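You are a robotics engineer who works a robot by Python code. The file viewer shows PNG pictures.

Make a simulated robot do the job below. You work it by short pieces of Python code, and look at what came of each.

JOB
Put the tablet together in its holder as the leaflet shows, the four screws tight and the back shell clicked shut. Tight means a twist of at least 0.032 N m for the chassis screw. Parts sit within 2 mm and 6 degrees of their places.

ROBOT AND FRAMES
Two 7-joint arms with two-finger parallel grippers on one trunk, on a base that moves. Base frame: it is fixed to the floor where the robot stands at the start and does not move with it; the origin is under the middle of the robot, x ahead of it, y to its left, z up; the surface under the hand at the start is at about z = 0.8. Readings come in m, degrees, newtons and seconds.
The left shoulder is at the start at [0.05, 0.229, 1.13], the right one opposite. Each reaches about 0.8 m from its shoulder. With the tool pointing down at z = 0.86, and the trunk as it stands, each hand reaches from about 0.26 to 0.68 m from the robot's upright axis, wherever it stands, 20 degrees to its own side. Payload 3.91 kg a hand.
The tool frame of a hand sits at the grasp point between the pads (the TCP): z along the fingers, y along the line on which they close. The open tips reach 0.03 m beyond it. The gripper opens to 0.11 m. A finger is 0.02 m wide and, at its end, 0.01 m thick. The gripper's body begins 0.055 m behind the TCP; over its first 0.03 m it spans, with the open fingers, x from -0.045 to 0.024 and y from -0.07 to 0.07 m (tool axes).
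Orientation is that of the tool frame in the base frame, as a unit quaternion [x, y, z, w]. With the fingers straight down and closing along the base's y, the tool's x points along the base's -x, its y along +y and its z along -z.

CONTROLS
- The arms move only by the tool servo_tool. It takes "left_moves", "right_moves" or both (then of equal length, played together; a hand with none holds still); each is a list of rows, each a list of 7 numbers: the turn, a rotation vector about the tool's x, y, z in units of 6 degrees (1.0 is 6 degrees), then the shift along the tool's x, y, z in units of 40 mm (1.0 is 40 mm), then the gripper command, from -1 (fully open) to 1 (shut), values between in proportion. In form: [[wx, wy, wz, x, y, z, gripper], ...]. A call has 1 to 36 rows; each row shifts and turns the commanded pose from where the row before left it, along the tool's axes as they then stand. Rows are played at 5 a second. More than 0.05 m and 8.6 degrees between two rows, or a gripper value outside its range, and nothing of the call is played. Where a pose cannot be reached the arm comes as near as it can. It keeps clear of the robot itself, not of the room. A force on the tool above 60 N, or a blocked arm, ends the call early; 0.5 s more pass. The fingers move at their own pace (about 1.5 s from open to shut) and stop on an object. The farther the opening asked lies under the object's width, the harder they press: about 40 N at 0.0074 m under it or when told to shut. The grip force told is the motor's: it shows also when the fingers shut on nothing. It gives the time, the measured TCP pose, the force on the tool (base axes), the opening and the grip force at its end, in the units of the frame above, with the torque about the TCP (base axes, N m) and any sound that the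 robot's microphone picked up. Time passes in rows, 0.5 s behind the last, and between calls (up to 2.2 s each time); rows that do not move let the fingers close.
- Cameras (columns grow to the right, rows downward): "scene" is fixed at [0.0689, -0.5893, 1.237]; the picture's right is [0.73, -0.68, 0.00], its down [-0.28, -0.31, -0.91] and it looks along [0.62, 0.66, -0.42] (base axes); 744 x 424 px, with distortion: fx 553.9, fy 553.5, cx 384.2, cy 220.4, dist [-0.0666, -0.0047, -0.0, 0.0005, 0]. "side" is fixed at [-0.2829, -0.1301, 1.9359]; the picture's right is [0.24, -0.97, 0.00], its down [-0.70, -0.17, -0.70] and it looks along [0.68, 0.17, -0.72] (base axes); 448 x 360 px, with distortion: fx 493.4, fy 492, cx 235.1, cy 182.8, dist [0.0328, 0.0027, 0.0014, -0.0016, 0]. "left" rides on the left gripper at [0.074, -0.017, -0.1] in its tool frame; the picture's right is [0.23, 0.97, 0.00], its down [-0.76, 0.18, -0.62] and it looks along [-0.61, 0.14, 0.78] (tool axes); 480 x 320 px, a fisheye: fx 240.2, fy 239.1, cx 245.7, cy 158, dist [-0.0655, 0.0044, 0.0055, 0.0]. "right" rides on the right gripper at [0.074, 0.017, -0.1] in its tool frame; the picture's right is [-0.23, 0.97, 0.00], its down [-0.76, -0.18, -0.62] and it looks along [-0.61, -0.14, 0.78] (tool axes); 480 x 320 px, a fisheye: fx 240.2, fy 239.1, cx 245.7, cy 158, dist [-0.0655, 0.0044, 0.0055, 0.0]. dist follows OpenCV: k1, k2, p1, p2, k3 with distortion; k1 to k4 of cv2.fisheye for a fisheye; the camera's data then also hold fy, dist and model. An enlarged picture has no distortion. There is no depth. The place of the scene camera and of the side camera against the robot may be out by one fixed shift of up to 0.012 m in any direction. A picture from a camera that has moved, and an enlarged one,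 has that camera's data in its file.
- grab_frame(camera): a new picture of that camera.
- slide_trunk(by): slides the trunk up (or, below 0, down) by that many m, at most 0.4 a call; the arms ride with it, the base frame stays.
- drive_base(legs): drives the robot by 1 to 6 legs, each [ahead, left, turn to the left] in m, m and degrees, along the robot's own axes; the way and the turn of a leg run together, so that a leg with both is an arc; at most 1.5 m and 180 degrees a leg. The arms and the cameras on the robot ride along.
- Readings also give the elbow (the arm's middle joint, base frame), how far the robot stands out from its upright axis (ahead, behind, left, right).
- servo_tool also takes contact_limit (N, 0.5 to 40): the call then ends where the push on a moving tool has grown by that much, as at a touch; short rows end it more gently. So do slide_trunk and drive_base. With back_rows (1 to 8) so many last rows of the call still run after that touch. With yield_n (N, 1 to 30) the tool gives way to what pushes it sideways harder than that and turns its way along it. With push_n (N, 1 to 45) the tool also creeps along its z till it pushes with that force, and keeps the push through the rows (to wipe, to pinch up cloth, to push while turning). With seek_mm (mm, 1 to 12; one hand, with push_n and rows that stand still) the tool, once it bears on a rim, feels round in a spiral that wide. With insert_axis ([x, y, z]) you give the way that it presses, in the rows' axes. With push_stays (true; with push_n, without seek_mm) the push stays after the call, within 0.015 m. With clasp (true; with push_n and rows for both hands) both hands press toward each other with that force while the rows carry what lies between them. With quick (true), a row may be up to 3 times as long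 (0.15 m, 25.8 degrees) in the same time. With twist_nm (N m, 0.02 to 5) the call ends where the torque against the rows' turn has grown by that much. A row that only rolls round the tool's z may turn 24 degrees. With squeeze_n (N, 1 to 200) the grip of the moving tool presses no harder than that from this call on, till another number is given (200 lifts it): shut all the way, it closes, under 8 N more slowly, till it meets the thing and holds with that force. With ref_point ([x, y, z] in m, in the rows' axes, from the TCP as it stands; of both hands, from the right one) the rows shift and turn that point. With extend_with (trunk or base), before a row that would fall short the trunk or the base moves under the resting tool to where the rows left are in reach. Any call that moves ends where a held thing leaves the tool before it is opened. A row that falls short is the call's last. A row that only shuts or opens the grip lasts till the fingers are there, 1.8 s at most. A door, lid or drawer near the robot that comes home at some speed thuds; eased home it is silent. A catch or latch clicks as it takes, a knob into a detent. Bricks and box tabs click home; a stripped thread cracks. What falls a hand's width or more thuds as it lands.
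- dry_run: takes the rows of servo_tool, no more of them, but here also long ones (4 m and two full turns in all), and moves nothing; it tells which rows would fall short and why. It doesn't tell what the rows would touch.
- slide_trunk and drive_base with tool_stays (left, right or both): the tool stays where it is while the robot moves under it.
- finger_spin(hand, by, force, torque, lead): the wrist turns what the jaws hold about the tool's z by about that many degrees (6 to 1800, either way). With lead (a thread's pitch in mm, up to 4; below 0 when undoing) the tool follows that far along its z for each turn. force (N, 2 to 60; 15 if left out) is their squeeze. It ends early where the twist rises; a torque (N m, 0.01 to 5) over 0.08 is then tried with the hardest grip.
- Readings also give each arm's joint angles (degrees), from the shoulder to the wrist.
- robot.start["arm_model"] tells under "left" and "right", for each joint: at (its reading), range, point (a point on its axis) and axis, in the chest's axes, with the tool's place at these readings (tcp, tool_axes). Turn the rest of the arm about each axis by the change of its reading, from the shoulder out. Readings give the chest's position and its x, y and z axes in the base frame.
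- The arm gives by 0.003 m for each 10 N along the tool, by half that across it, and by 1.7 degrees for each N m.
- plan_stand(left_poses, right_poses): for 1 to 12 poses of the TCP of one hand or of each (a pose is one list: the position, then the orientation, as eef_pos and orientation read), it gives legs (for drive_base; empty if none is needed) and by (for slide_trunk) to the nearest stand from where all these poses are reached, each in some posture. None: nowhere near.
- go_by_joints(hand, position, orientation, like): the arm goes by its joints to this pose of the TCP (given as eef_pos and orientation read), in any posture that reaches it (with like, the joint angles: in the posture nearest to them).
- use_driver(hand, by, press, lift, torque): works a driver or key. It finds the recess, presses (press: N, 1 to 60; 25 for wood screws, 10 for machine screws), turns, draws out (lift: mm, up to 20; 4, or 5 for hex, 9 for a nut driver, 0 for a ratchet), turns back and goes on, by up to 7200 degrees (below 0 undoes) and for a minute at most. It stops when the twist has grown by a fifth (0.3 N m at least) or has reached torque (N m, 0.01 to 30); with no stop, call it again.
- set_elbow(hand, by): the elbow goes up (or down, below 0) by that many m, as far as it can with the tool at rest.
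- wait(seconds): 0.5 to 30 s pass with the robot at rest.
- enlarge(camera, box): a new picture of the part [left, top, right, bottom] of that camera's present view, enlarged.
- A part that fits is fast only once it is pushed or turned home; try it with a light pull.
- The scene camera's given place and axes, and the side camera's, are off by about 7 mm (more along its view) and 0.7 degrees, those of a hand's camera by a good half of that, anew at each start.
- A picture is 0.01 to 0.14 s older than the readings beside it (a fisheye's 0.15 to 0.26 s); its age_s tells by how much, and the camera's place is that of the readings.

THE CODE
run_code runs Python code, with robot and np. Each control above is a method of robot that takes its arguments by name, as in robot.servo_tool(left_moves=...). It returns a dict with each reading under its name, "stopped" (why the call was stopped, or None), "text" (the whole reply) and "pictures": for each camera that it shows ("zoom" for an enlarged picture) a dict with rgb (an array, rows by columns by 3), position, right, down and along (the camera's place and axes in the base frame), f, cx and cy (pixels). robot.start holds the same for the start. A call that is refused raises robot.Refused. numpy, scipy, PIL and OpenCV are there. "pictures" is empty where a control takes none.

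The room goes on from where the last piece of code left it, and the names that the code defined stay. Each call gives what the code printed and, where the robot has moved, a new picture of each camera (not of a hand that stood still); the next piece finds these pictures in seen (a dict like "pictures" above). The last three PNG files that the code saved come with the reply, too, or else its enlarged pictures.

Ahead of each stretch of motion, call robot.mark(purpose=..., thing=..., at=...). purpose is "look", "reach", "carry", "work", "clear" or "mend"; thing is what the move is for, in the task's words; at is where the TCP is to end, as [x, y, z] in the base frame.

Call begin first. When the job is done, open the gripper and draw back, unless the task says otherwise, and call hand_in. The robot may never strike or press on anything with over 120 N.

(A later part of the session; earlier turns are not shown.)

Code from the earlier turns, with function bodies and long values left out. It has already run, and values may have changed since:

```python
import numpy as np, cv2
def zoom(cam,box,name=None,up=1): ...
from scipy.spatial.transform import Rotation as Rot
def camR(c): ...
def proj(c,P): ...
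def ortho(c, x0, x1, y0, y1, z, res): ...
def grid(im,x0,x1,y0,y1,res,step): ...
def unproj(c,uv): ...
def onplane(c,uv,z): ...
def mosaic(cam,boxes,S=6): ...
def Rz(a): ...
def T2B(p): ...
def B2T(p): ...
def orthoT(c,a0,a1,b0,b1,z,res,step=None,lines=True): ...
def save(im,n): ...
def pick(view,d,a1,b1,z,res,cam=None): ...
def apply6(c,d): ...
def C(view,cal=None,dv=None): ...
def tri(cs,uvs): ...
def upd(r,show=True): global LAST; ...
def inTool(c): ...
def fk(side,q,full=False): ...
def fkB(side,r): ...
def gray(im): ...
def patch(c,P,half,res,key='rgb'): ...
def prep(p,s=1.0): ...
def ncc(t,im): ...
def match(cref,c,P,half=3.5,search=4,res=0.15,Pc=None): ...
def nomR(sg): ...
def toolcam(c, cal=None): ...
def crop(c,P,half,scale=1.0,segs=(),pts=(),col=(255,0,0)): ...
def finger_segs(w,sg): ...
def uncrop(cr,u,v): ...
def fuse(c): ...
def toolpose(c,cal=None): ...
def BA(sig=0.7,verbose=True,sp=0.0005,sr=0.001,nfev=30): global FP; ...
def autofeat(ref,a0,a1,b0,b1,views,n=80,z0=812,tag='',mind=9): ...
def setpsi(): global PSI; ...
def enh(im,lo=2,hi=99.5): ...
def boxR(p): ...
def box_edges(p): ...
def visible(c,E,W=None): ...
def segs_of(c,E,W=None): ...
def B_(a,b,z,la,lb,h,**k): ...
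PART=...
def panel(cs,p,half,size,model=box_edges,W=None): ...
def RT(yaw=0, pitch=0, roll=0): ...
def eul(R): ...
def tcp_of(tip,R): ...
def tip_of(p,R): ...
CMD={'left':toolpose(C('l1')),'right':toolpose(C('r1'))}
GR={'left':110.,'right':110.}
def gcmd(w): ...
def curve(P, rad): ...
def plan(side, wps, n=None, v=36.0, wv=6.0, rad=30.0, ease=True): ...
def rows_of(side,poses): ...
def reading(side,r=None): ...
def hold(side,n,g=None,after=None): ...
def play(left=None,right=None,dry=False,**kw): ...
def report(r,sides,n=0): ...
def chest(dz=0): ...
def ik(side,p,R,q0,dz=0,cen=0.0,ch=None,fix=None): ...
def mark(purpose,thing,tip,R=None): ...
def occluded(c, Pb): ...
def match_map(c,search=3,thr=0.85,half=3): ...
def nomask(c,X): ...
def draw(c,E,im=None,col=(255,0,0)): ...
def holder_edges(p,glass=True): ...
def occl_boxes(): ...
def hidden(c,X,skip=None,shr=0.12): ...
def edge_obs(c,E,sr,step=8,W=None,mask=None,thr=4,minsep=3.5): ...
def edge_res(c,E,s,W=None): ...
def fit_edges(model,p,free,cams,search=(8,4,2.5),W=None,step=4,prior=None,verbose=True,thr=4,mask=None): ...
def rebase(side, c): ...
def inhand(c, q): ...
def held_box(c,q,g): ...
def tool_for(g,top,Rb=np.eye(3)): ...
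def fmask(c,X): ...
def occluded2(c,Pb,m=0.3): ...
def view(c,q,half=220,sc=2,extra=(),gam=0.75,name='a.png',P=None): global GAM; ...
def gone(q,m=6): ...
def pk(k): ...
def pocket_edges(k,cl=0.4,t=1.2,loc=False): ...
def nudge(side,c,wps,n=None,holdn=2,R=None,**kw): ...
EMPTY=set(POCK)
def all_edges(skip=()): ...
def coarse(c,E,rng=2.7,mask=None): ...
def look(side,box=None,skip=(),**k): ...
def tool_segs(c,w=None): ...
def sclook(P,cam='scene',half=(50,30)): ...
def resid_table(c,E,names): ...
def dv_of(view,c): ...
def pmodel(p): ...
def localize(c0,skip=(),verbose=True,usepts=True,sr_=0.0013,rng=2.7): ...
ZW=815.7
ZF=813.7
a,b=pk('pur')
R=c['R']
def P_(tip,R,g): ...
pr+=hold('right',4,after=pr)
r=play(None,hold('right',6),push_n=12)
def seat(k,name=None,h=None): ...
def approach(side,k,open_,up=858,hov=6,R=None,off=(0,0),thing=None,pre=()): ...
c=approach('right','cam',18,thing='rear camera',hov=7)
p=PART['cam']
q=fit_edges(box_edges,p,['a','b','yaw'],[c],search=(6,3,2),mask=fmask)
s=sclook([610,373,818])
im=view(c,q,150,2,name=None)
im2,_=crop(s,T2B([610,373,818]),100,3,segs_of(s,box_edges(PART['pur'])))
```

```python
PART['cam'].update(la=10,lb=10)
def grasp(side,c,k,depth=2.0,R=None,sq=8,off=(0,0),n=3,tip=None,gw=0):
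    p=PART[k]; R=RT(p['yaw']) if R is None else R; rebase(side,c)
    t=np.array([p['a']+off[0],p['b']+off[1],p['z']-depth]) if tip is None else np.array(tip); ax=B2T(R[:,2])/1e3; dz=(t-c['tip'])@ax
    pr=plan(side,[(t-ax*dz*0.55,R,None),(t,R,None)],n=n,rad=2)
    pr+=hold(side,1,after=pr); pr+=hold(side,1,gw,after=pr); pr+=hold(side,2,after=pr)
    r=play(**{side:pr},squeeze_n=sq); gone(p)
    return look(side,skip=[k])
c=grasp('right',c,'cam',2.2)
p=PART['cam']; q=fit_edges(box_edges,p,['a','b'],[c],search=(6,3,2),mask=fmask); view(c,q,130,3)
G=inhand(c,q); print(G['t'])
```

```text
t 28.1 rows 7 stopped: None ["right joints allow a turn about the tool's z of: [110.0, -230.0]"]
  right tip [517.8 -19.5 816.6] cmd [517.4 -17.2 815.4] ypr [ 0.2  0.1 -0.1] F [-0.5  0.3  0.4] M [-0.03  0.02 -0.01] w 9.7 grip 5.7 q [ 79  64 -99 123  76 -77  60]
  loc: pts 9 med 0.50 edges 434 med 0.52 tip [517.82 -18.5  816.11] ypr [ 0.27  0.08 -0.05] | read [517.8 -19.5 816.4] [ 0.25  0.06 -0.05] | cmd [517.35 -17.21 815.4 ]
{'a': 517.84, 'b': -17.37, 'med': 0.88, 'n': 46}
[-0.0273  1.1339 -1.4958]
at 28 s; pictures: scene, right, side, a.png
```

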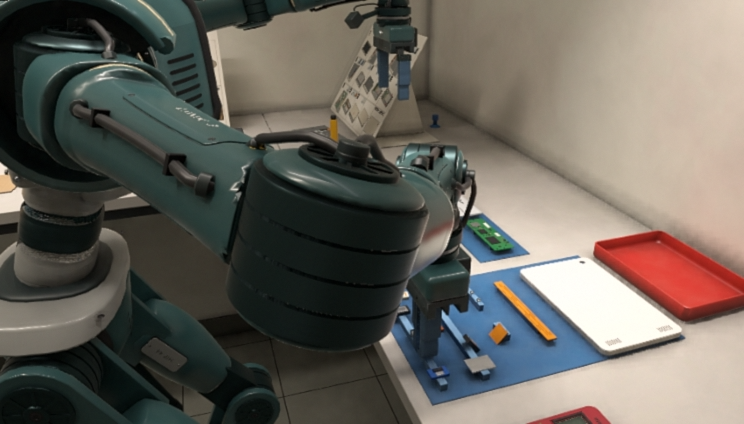

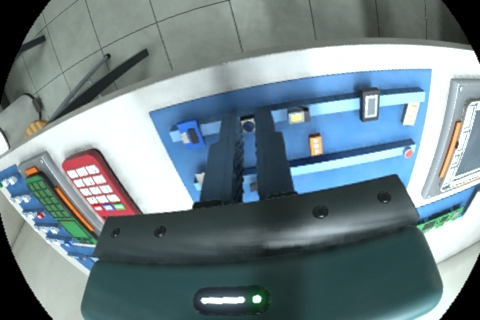

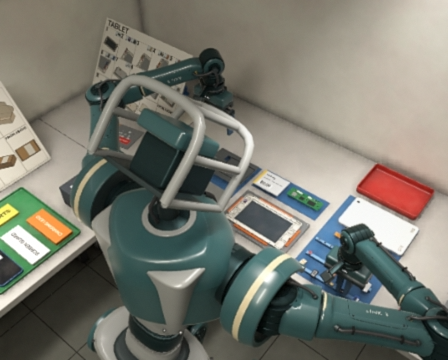

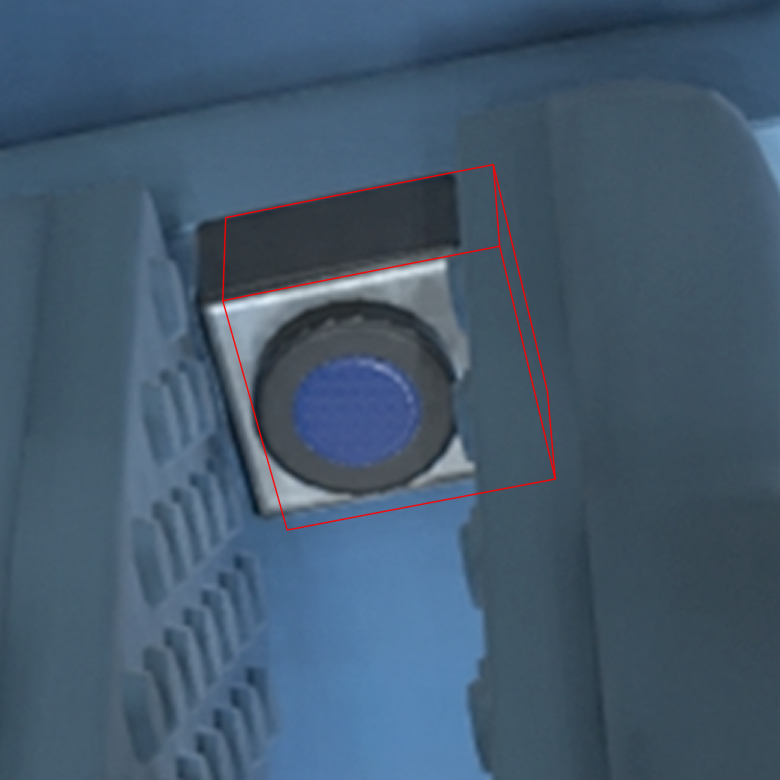

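```python
def track(cref,c,P,half=3,search=3):
    m=match(cref,c,np.array(P,float),half=half,search=search,res=0.08); return (None,None) if m is None else (round(m[0],2),m[2])
print(track(C('r1'),c,[p['a'],p['b'],p['z']+1],2.8))
# from here on CMD is the controller's own aim; ERR is what the arm is seen to miss it by
ERR={'right':np.zeros(3),'left':np.zeros(3)}
Ri=RT(0.38,0.12,0.05); CMD['right']=(tcp_of(c['tip']-[0,0,0.7],Ri),Ri)
def rebase(side,c):
    R=CMD[side][1]; CMD[side]=(tcp_of(c['tip'],R),R)
def grip_of(c,q,R=np.diag([-1.,1,-1])):
    g=inhand(c,q); g['t'][1]=0; g['R']=R; return g
G=grip_of(c,PART['cam']); print(G['t']); PART['cam']['held']=1
def carry(side,k,G,top,up=858,thing=None,holdn=4,Rb=np.eye(3),pre=(),v=32,**kw):
    tip,R=tool_for(G,top,Rb); t0=tip_of(*CMD[side]); mark('carry',thing or k,tip-[0,0,3.5],R)
    pr=plan(side,[*pre,([t0[0],t0[1],up],None,None),([tip[0],tip[1],up],R,None),(tip,R,None)],v=v); pr+=hold(side,holdn,after=pr)
    r=play(**{side:pr},**kw); return look(side)
a,b=pk('cam')
c=carry('right','cam',G,[a,b,ZW+3+6.2],thing='rear camera',holdn=3)
r=upd(robot.wait(seconds=0.8),False); report(r,['right'])
c=look('right')
q=held_box(c,PART['cam'],G); print({k:round(q[k],2) for k in('a','b','z','yaw')},a,b)
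view(c,q,200,2.2,extra=[pocket_edges('cam'),box_edges(PART['pur'])])
```

```text
(0.61, array([ 0.0831, -1.3797], dtype=float32))
[ 0.4633  0.     -1.4953]
t 32.2 rows 20 stopped: None ["right joints allow a turn about the tool's z of: [100.0, -240.0]"]
  right tip [628.5 371.6 824.3] cmd [627.3 372.8 823.4] ypr [-0.2  0.2  0.2] F [-0.3  0.6  0.2] M [0.02 0.01 0.  ] w 9.7 grip 5.0 q [ 80 -14 -93  54  82 -84  68]
  loc: pts 8 med 0.74 edges 581 med 0.50 tip [627.96 371.47 825.58] ypr [-0.23  0.21  0.29] | read [628.1 371.7 824.2] [-0.21  0.16  0.25] | cmd [627.27 372.8  823.4 ]
t 33.0 rows 0 stopped: None []
  right tip [628.5 371.5 824.5] cmd [627.3 372.8 823.4] ypr [-0.2  0.2  0.2] F [0.6 0.3 0.8] M [ 0.01 -0.03  0.05] w 9.7 grip 5.6 q [ 80 -14 -93  54  82 -84  69]
  loc: pts 8 med 0.70 edges 594 med 0.51 tip [628.09 371.02 825.83] ypr [-0.23  0.21  0.29] | read [628.2 371.6 824.4] [-0.22  0.16  0.25] | cmd [627.27 372.8  823.4 ]
{'a': np.float64(627.63), 'b': np.float64(371.02), 'z': np.float64(827.32), 'yaw': np.float64(-0.23)} 626.8078452305097 372.8014188461414
at 33 s; pictures: scene, right, side, a.png
```

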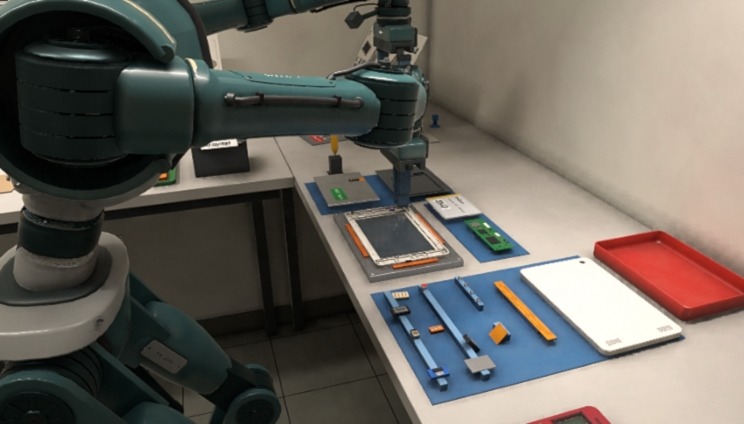

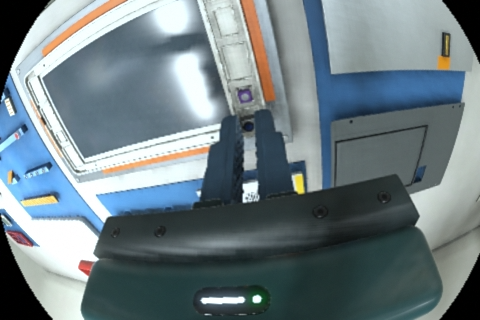

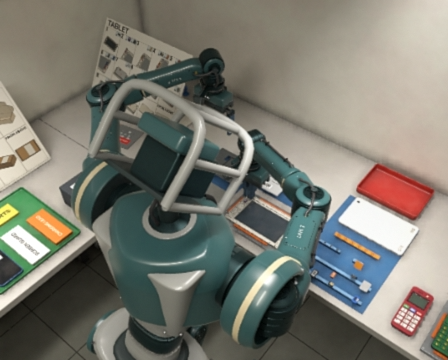

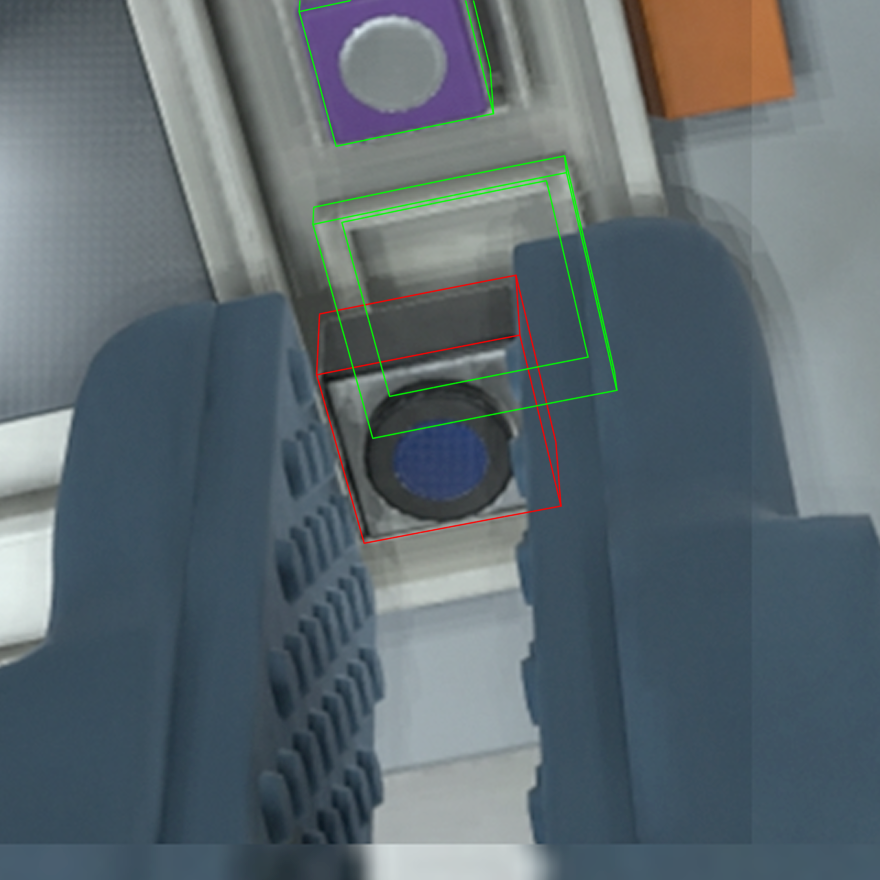

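```python
def lower(side,c,k,G,ab,ztip,first=0.35,n=4,bias=(0,0,0),holdn=5,**kw):
    q=held_box(c,PART[k],G); d=np.array([ab[0]-q['a'],ab[1]-q['b'],0])+np.array(bias)*[1,1,0]; t0=c['tip']; dz=ztip+bias[2]-t0[2]; rebase(side,c)
    pr=plan(side,[(t0+d+[0,0,dz*first],None,None),(t0+d+[0,0,dz],None,None)],n=n,rad=1.5); pr+=hold(side,holdn,after=pr)
    r=play(**{side:pr},**kw); c=look(side); q=held_box(c,PART[k],G)
    print('  part off by',np.round([q['a']-ab[0],q['b']-ab[1]],2),'foot z %.2f'%(q['z']-q['h']),'yaw %.2f'%q['yaw']); return c,q
c,q=lower('right',c,'cam',G,(a,b),818.5,bias=(-0.3,0.2,-0.6))
view(c,q,150,2.6,extra=[pocket_edges('cam')])
```

```text
t 34.9 rows 9 stopped: None ["right joints allow a turn about the tool's z of: [100.0, -240.0]"]
  right tip [628.3 374.2 818.8] cmd [627.  373.  817.9] ypr [-0.2  0.   0.1] F [ 0.2 -1.2  3. ] M [ 0.03 -0.03  0.  ] w 9.7 grip 5.4 q [ 79 -15 -93  53  82 -83  68]
  loc: pts 4 med 0.52 edges 532 med 0.55 tip [626.63 373.36 818.99] ypr [-0.21  0.13  0.31] | read [627.8 373.7 818.4] [-0.19  0.01  0.16] | cmd [626.97 373.01 817.9 ]
  part off by [-0.64  0.55] foot z 814.28 yaw -0.21
at 35 s; pictures: scene, right, side, a.png
```

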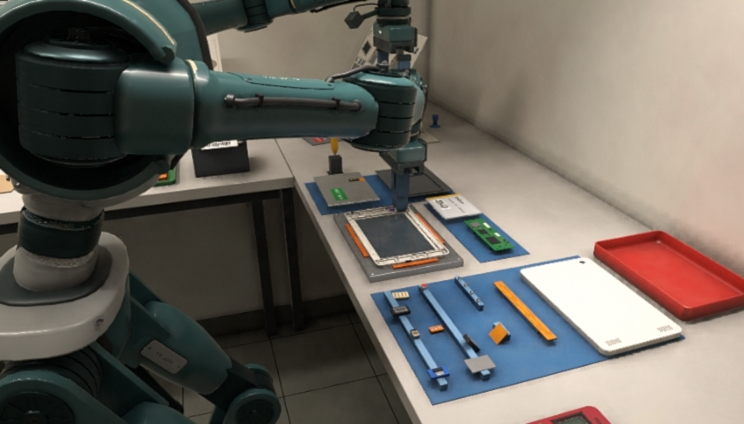

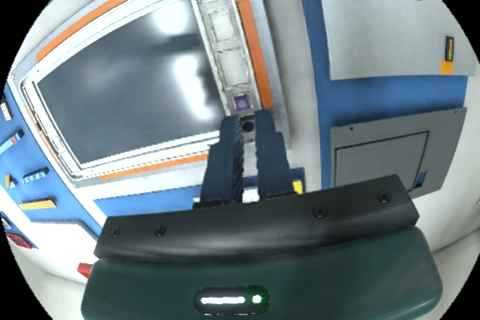

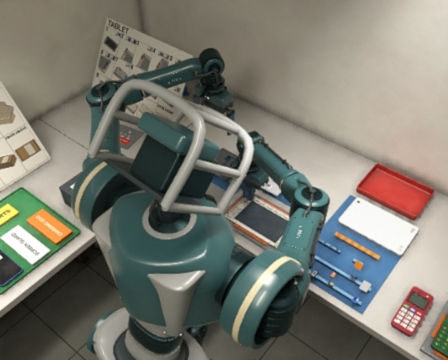

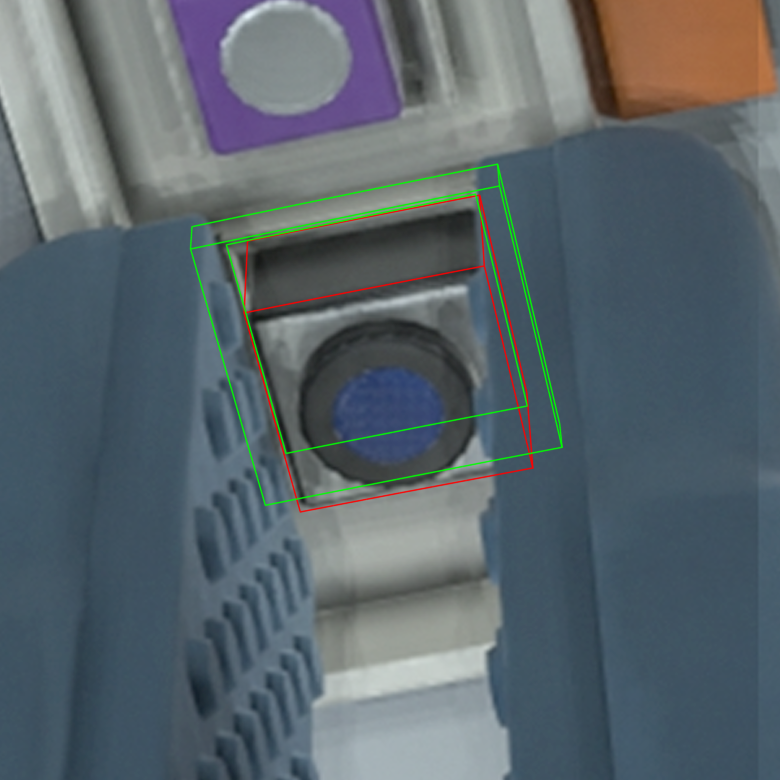

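```python
def release_press(side,k,ab,ztop,w,thing=None,depth=5.0,off=(0,0),holdn=4,lookit=True,**kw):
    R=CMD[side][1]; t0=tip_of(*CMD[side]); x,y=ab[0]+off[0],ab[1]+off[1]; zu=ztop+5.0; g0=GR[side]
    mark('work',thing or k,[x,y,ztop],R)
    pr=[P_(t0+[0,0,.6],R,w),P_(t0+[0,0,1.2],R,w),P_([t0[0],t0[1],max(zu-2,t0[2]+3)],R,w),P_([x,y,zu],R,w),P_([x,y,zu],R,0),P_([x,y,ztop+1.5],R,0),P_([x,y,ztop-1.5],R,0),P_([x,y,ztop-depth],R,0)]
    pr+=hold(side,holdn,after=pr); r=play(**{side:pr},**kw)
    return look(side) if lookit else None
c=release_press('right','cam',(a,b),820.8,15,'rear camera')
s=sclook(c['tip']); q={**PART['cam'],'a':a,'b':b,'z':ZF-.1+6.2,'yaw':0}
GAM=.7; im2,_=crop(s,T2B(c['tip']),80,4,segs_of(s,box_edges(q))); save(im2,'a.png')
```

```text
t 38.9 rows 12 stopped: None ["right joints allow a turn about the tool's z of: [100.0, -240.0]"]
  right tip [626.6 372.2 821.4] cmd [626.8 372.8 815.8] ypr [-0.1 -0.1  0.2] F [-0.6 -1.6 13.8] M [-0.05  0.01  0.  ] w 0.0 grip 30.8 q [ 79 -15 -93  53  82 -84  69]
  loc: pts 8 med 0.73 edges 558 med 0.60 tip [626.36 373.76 821.54] ypr [-0.22 -0.07  0.35] | read [626.2 372.8 821.3] [-0.13 -0.07  0.3 ] | cmd [626.81 372.8  815.8 ]
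at 39 s; pictures: scene, right, side, a.png
```

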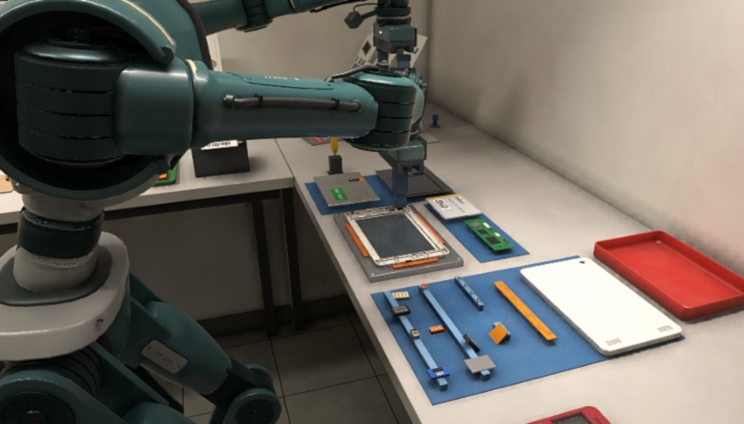

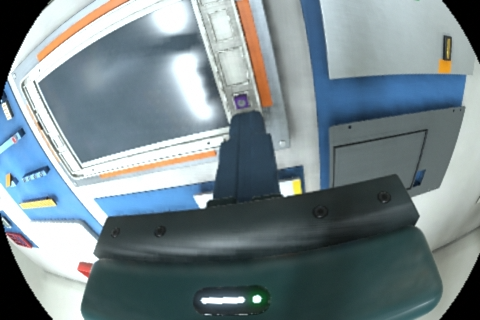

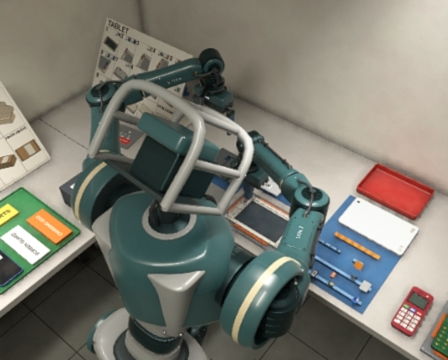

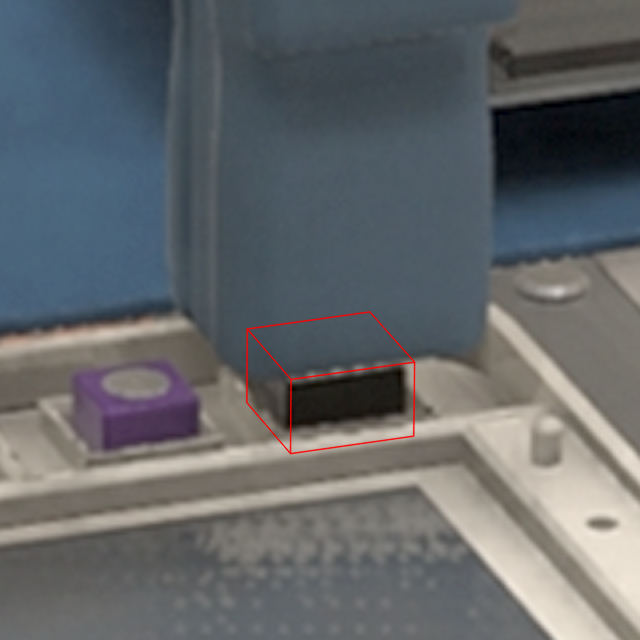

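```python
seat('cam')
PART['ant'].update(la=22,lb=13,h=5.4)
p=PART['ant']; off=(2.6*np.cos(np.radians(p['yaw'])),2.6*np.sin(np.radians(p['yaw'])))
def approach(side,k,open_,up=858,hov=7,R=None,off=(0,0),thing=None,pre=(),holdn=4,v=34):
    p=PART[k]; R=RT(p['yaw']) if R is None else R; t0=tip_of(*CMD[side]); t=np.array([p['a']+off[0],p['b']+off[1],p['z']])
    mark('reach',thing or k,t-[0,0,2],R)
    pr=plan(side,[*pre,([t0[0],t0[1],up],None,None),([t[0],t[1],up],R,open_),(t+[0,0,hov],R,open_)],v=v)
    pr+=hold(side,holdn,after=pr)
    r=play(**{side:pr}); return look(side)
c=approach('right','ant',20,off=off,thing='antenna',hov=9)
view(c,p,220,2)
```

```text
t 42.4 rows 17 stopped: None ["right joints allow a turn about the tool's z of: [100.0, -260.0]"]
  right tip [536.4 115.4 813.3] cmd [537.6 114.  816.1] ypr [-9.4 -0.3  0.3] F [-0.2 -0.3  0.1] M [ 0.03  0.03 -0.03] w 19.9 grip 0.1 q [ 79  38 -97 116  76 -81  88]
  loc: pts 13 med 1.07 edges 614 med 0.64 tip [537.2  116.51 813.61] ypr [-9.3  -0.18  0.23] | read [537.4 115.8 813.2] [-9.37 -0.25  0.35] | cmd [537.58 114.   816.08]
at 42 s; pictures: scene, right, side, a.png
```

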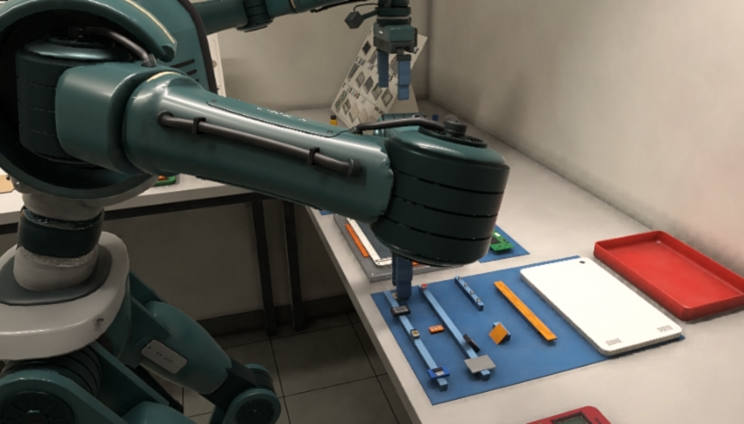

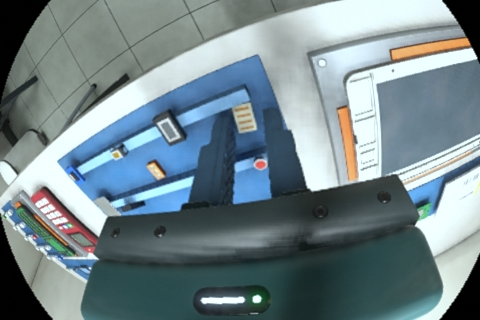

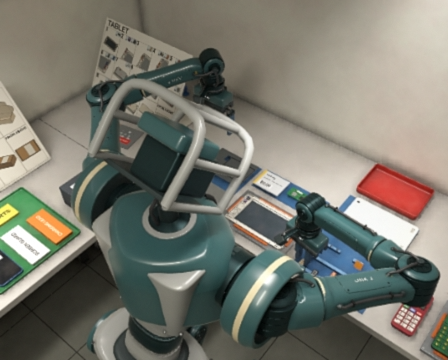

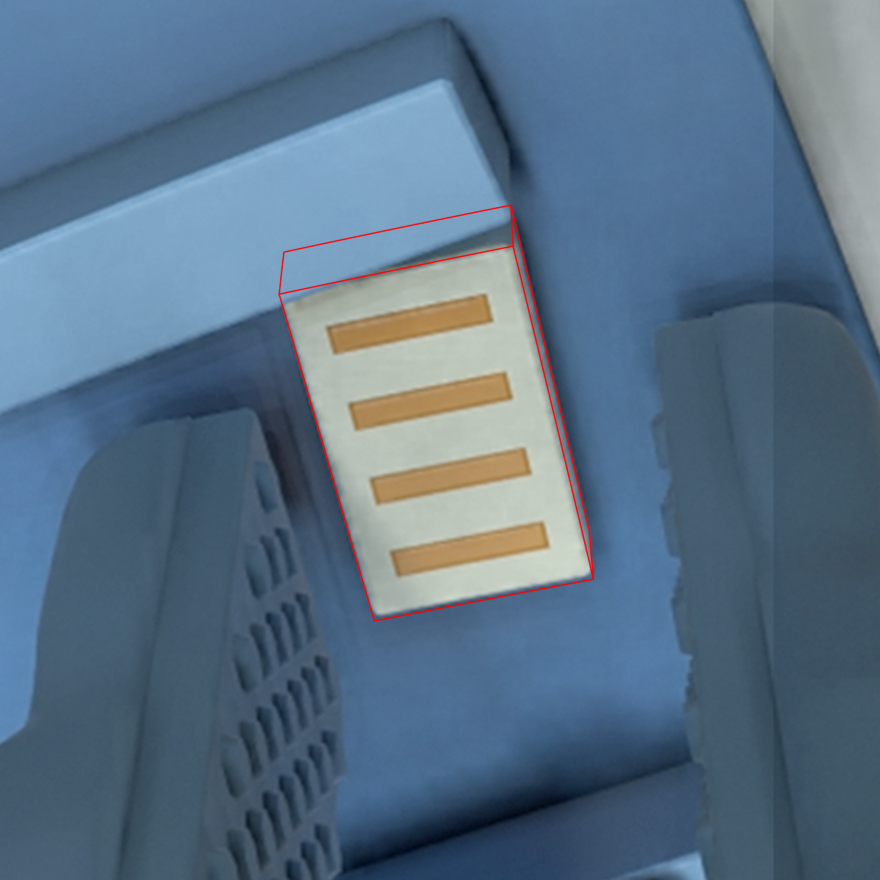

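```python
def rebase(side,c,gain=0.5):
    R0=Rot.from_matrix(CMD[side][1]); R=(R0*Rot.from_rotvec(gain*(R0.inv()*Rot.from_matrix(c['R'])).as_rotvec())).as_matrix()
    CMD[side]=(tcp_of(c['tip'],R),R)
ch=c
c=grasp('right',c,'ant',2.2,off=(off[0],off[1]+0.6))
print(track(ch,c,[p['a'],p['b'],p['z']],4))
G=grip_of(c,p); print(G['t']); q=held_box(c,p,G); view(c,q,170,2.4)
```

```text
t 44.6 rows 7 stopped: None ["right joints allow a turn about the tool's z of: [90.0, -260.0]"]
  right tip [536.9 113.6 805.8] cmd [537.6 114.6 804.9] ypr [-9.4 -0.1 -0.2] F [ 0.1  0.4 -0.1] M [0.01 0.02 0.  ] w 12.6 grip 9.7 q [ 78  38 -98 115  75 -81  88]
  loc: pts 10 med 1.18 edges 508 med 0.56 tip [536.35 114.24 805.76] ypr [-9.21 -0.05 -0.19] | read [536.6 113.7 805.8] [-9.28 -0.11 -0.17] | cmd [537.58 114.6  804.88]
(0.97, array([ 0.0959, -0.0309], dtype=float32))
[ 1.3506  0.     -1.3207]
at 45 s; pictures: scene, right, side, a.png
```

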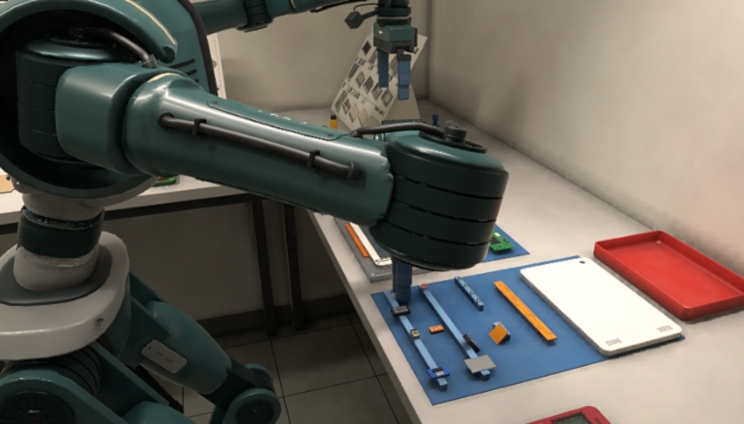

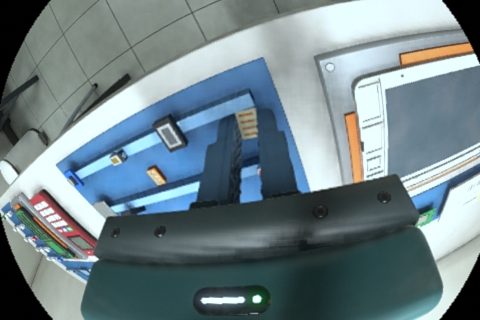

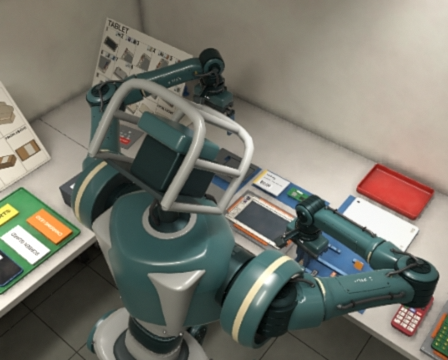

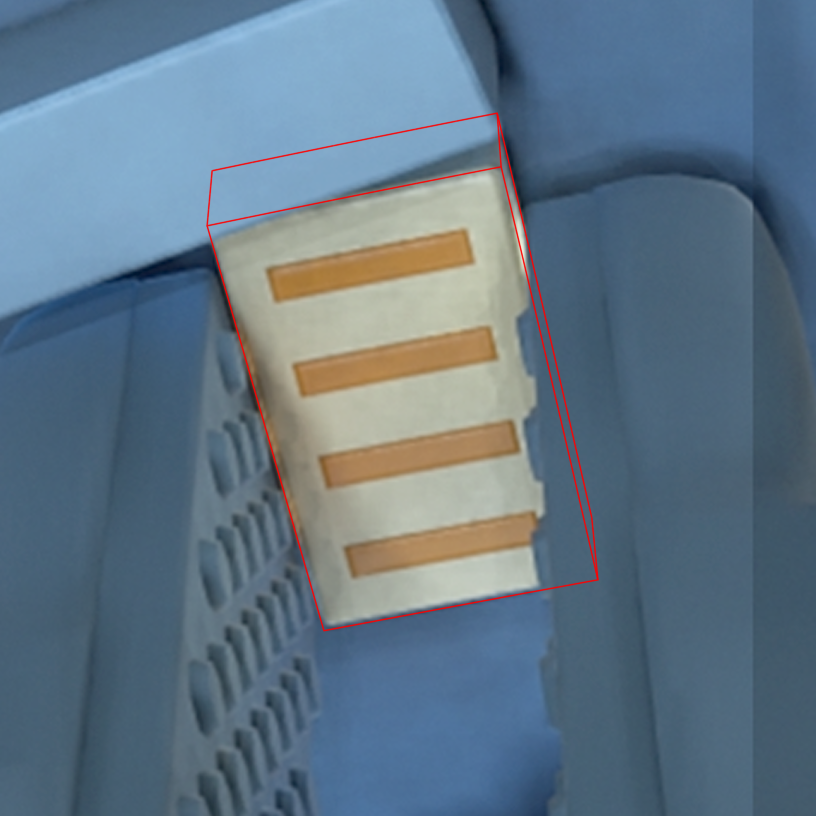

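```python
PART['ant']['held']=1; rebase('right',c); a,b=pk('ant'); t0=c['tip']
def carry(side,k,G,top,up=858,thing=None,holdn=5,Rb=np.eye(3),pre=(),v=32,drift=(0,0),bias=(0,0,0),**kw):
    tip,R=tool_for(G,top,Rb); tip=tip+bias; t0=tip_of(*CMD[side]); mark('carry',thing or k,tip-[0,0,4],R)
    pr=plan(side,[*pre,([t0[0]+drift[0],t0[1]+drift[1],up],None,None),([tip[0],tip[1],up],R,None),(tip,R,None)],v=v); pr+=hold(side,holdn,after=pr)
    r=play(**{side:pr},**kw); c=look(side); q=held_box(c,PART[k],G)
    print('  part off by',np.round([q['a']-top[0],q['b']-top[1]],2),'foot z %.2f'%(q['z']-q['h']),'yaw %.2f'%q['yaw']); return c,q
c,q=carry('right','ant',G,[a,b,ZW+3+5.4],thing='antenna',drift=(10,0),bias=(0,.8,-.5))
view(c,q,220,2,extra=[pocket_edges('ant')])
```

```text
t 48.3 rows 18 stopped: None ["right joints allow a turn about the tool's z of: [90.0, -250.0]"]
  right tip [590.8 374.4 823.3] cmd [589.1 373.6 822.3] ypr [-0.2 -0.2  0. ] F [-0.1 -0.4  0.1] M [0.02 0.02 0.04] w 12.6 grip 9.2 q [ 80 -12 -94  65  82 -84  78]
  loc: pts 23 med 0.24 edges 463 med 0.52 tip [590.89 373.32 824.08] ypr [-0.38 -0.22 -0.  ] | read [590.9 373.8 822.6] [-0.29 -0.24  0.03] | cmd [589.06 373.6  822.28]
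  part off by [1.82 0.53] foot z 819.99 yaw -0.38
at 48 s; pictures: scene, right, side, a.png
```

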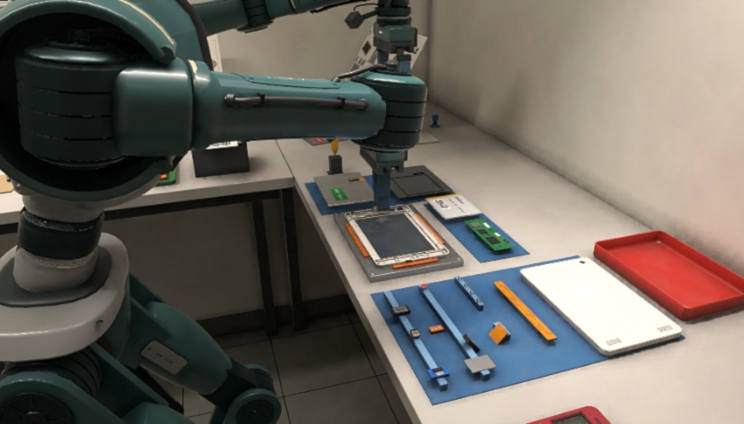

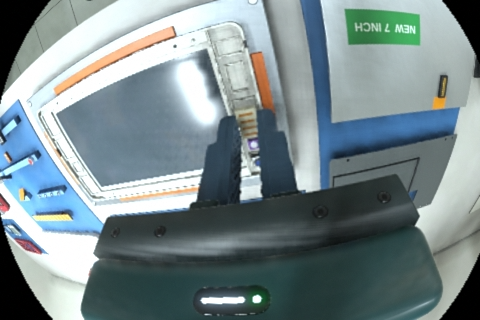

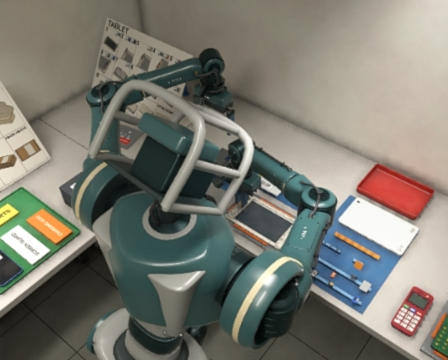

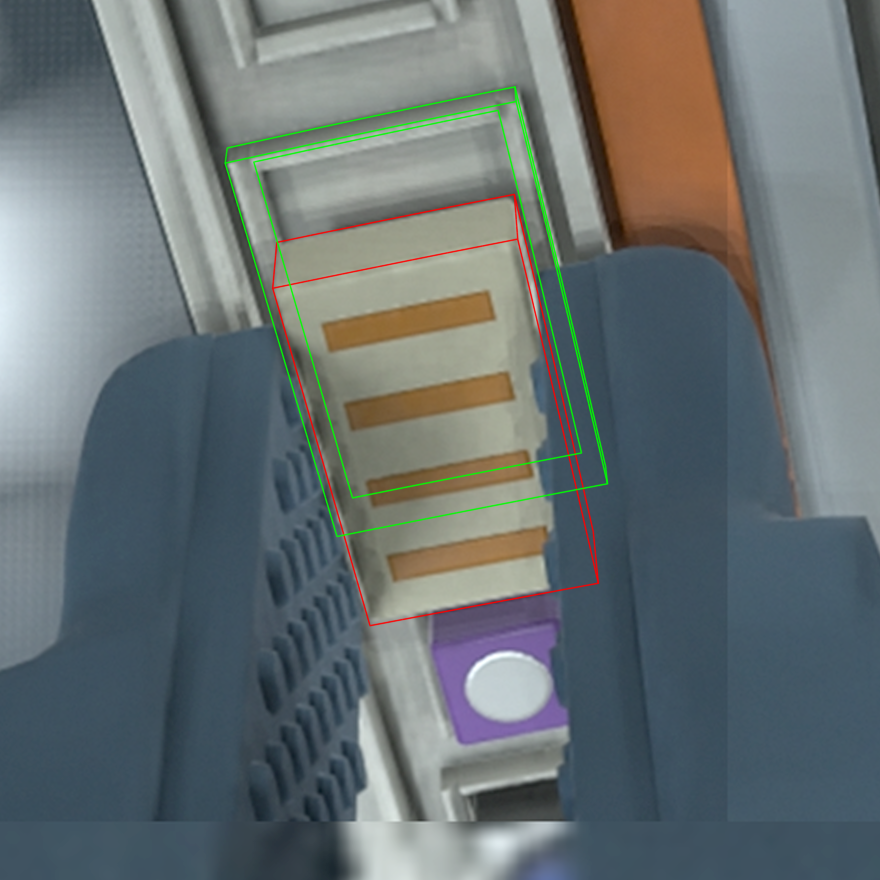

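```python
c,q=lower('right',c,'ant',G,(a,b),818.5,bias=(0,0,-0.5))
view(c,q,170,2.4,extra=[pocket_edges('ant')])
```

```text
t 50.2 rows 9 stopped: None ["right joints allow a turn about the tool's z of: [90.0, -250.0]"]
  right tip [589.5 373.2 818.8] cmd [589.1 372.8 818. ] ypr [-0.2 -0.3  0.2] F [-1.1  0.3  4.9] M [0.05 0.   0.03] w 12.6 grip 10.0 q [ 80 -11 -95  66  82 -83  78]
  loc: pts 18 med 0.24 edges 475 med 0.35 tip [589.43 372.25 818.85] ypr [-0.32 -0.32  0.21] | read [589.2 372.6 818.6] [-0.32 -0.26  0.19] | cmd [589.07 372.79 818.  ]
  part off by [ 0.35 -0.55] foot z 814.76 yaw -0.32
at 50 s; pictures: scene, right, side, a.png
```

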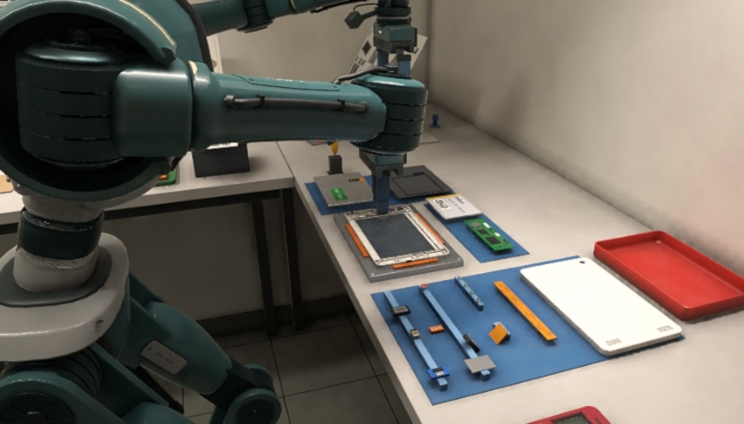

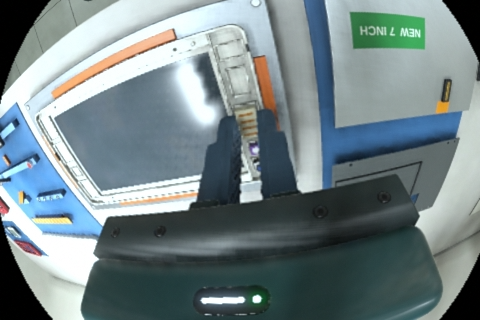

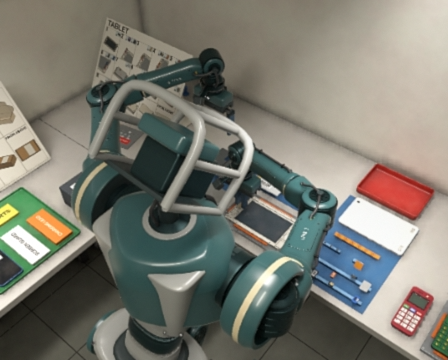

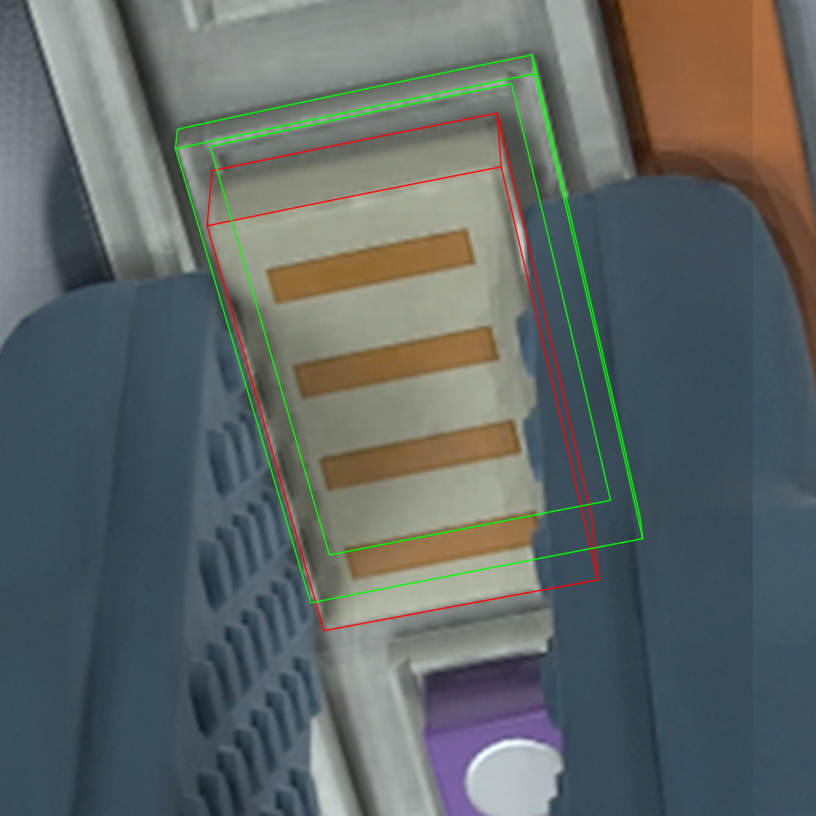

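```python
c=release_press('right','ant',(a,b),819.0,18,'antenna',depth=3.5)
s=sclook(c['tip']); q={**PART['ant'],'a':a,'b':b,'z':ZF-.1+5.4,'yaw':0}
GAM=.7; im2,_=crop(s,T2B(c['tip']),80,4,segs_of(s,box_edges(q))); save(im2,'a.png')
```

```text
t 54.2 rows 12 stopped: None ["right joints allow a turn about the tool's z of: [90.0, -250.0]"]
  right tip [587.8 372.2 818.3] cmd [587.7 372.8 815.5] ypr [-0.2 -0.2  0.2] F [-0.8 -1.1 10. ] M [-0.06  0.07  0.01] w 0.1 grip 31.2 q [ 80 -11 -94  66  81 -84  78]
  loc: pts 18 med 0.35 edges 436 med 0.57 tip [587.88 371.95 818.6 ] ypr [-0.36 -0.22  0.24] | read [588.  372.1 817.9] [-0.27 -0.2   0.12] | cmd [587.71 372.8  815.5 ]
at 54 s; pictures: scene, right, side, a.png
```

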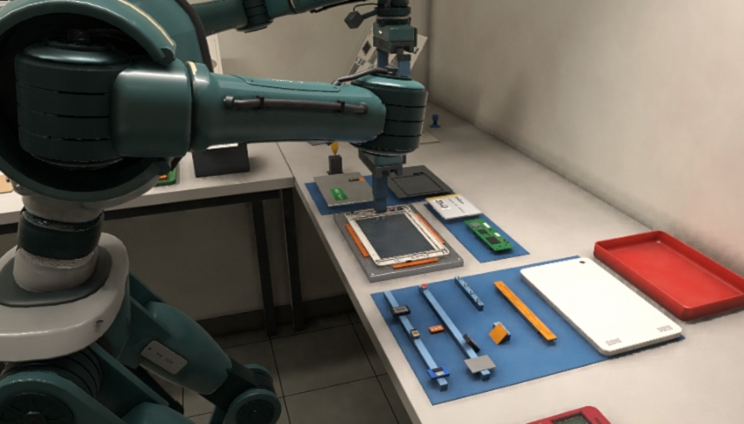

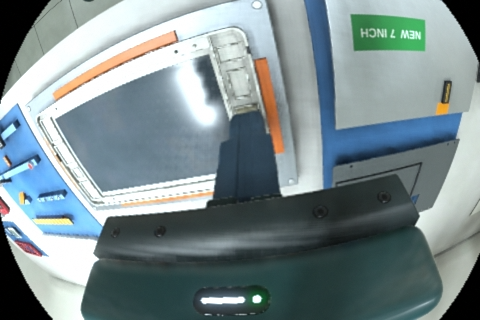

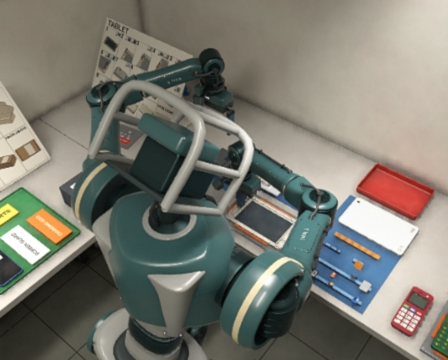

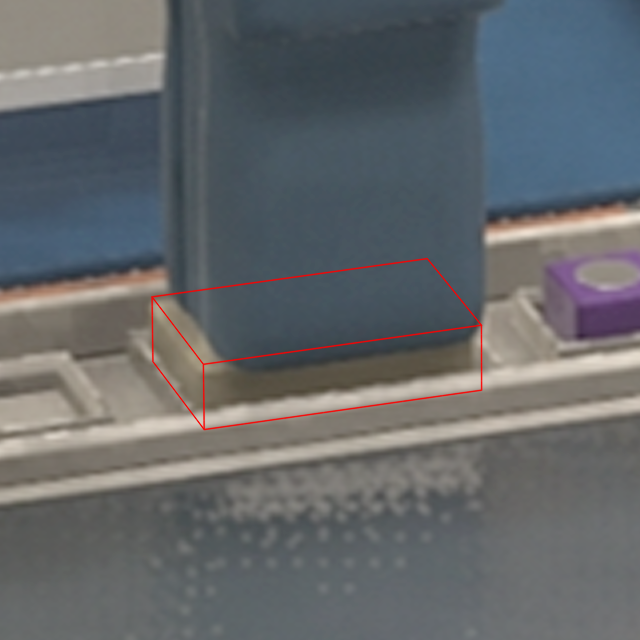

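```python
seat('ant')
PART['jack'].update(la=8,lb=14,h=5.8); PART['org'].update(la=17,lb=9,h=5.5); PART['spk1'].update(la=24,lb=14,h=5.8); PART['spk2'].update(la=24,lb=14,h=5.8); PART['usb'].update(la=22,lb=14,h=3.8); PART['red'].update(la=10,lb=10,h=5.0)
def small(c,q,half=150,extra=(),size=420): return view(c,q,half,size/2/half+1e-6,extra=extra,name=None)[:size,:size]
def fetch(k,thing,depth=2.3,off=(0,0),hov=9,extra=7.5,sq=8):
    p=PART[k]; t0=tip_of(*CMD['right']); lag=-1.8 if t0[1]>p['b']+30 else 0
    c=approach('right',k,p['lb']+extra,off=(off[0],off[1]+lag),thing=thing,hov=hov); ch=c; i1=small(c,p,190)
    c=grasp('right',c,k,depth,off=(off[0],off[1]+0.4),sq=sq)
    tr=track(ch,c,[p['a'],p['b'],p['z']],min(p['la'],p['lb'])*0.3); G=grip_of(c,p); print('  track',tr,'in hand',G['t'].round(2))
    save(np.hstack([i1,small(c,held_box(c,p,G))]),'a.png'); return c,G
c,G=fetch('jack','headphone jack')
```

```text
t 58.1 rows 19 stopped: None ["right joints allow a turn about the tool's z of: [100.0, -240.0]"]
  right tip [514.9  10.8 825. ] cmd [517.9  13.1 826.2] ypr [-2.6  0.4  0.1] F [-0.4  0.4 -0.4] M [ 0.03  0.03 -0.03] w 20.6 grip 0.0 q [ 80  59 -96 124  78 -81  68]
  loc: pts 10 med 0.72 edges 348 med 0.53 tip [515.41  11.97 824.86] ypr [-2.7   0.33  0.1 ] | read [515.1  10.9 825.1] [-2.63  0.33  0.1 ] | cmd [517.91  13.1  826.24]
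t 60.3 rows 7 stopped: None ["right joints allow a turn about the tool's z of: [100.0, -240.0]"]
  right tip [518.8  15.6 815.2] cmd [517.9  15.3 814.9] ypr [-2.6 -0.1 -0.1] F [-0.8 -0.   0.2] M [-0.03  0.01  0.02] w 13.5 grip 9.9 q [ 79  58 -97 124  76 -80  69]
  loc: pts 8 med 0.82 edges 302 med 0.61 tip [518.63  16.2  815.01] ypr [-2.61 -0.15 -0.09] | read [519.8  15.8 815.2] [-2.54 -0.17 -0.04] | cmd [517.91  15.3  814.94]
  track (0.97, array([0.1055, 1.3602], dtype=float32)) in hand [ 0.66  0.   -2.23]
at 60 s; pictures: scene, right, side, a.png
```

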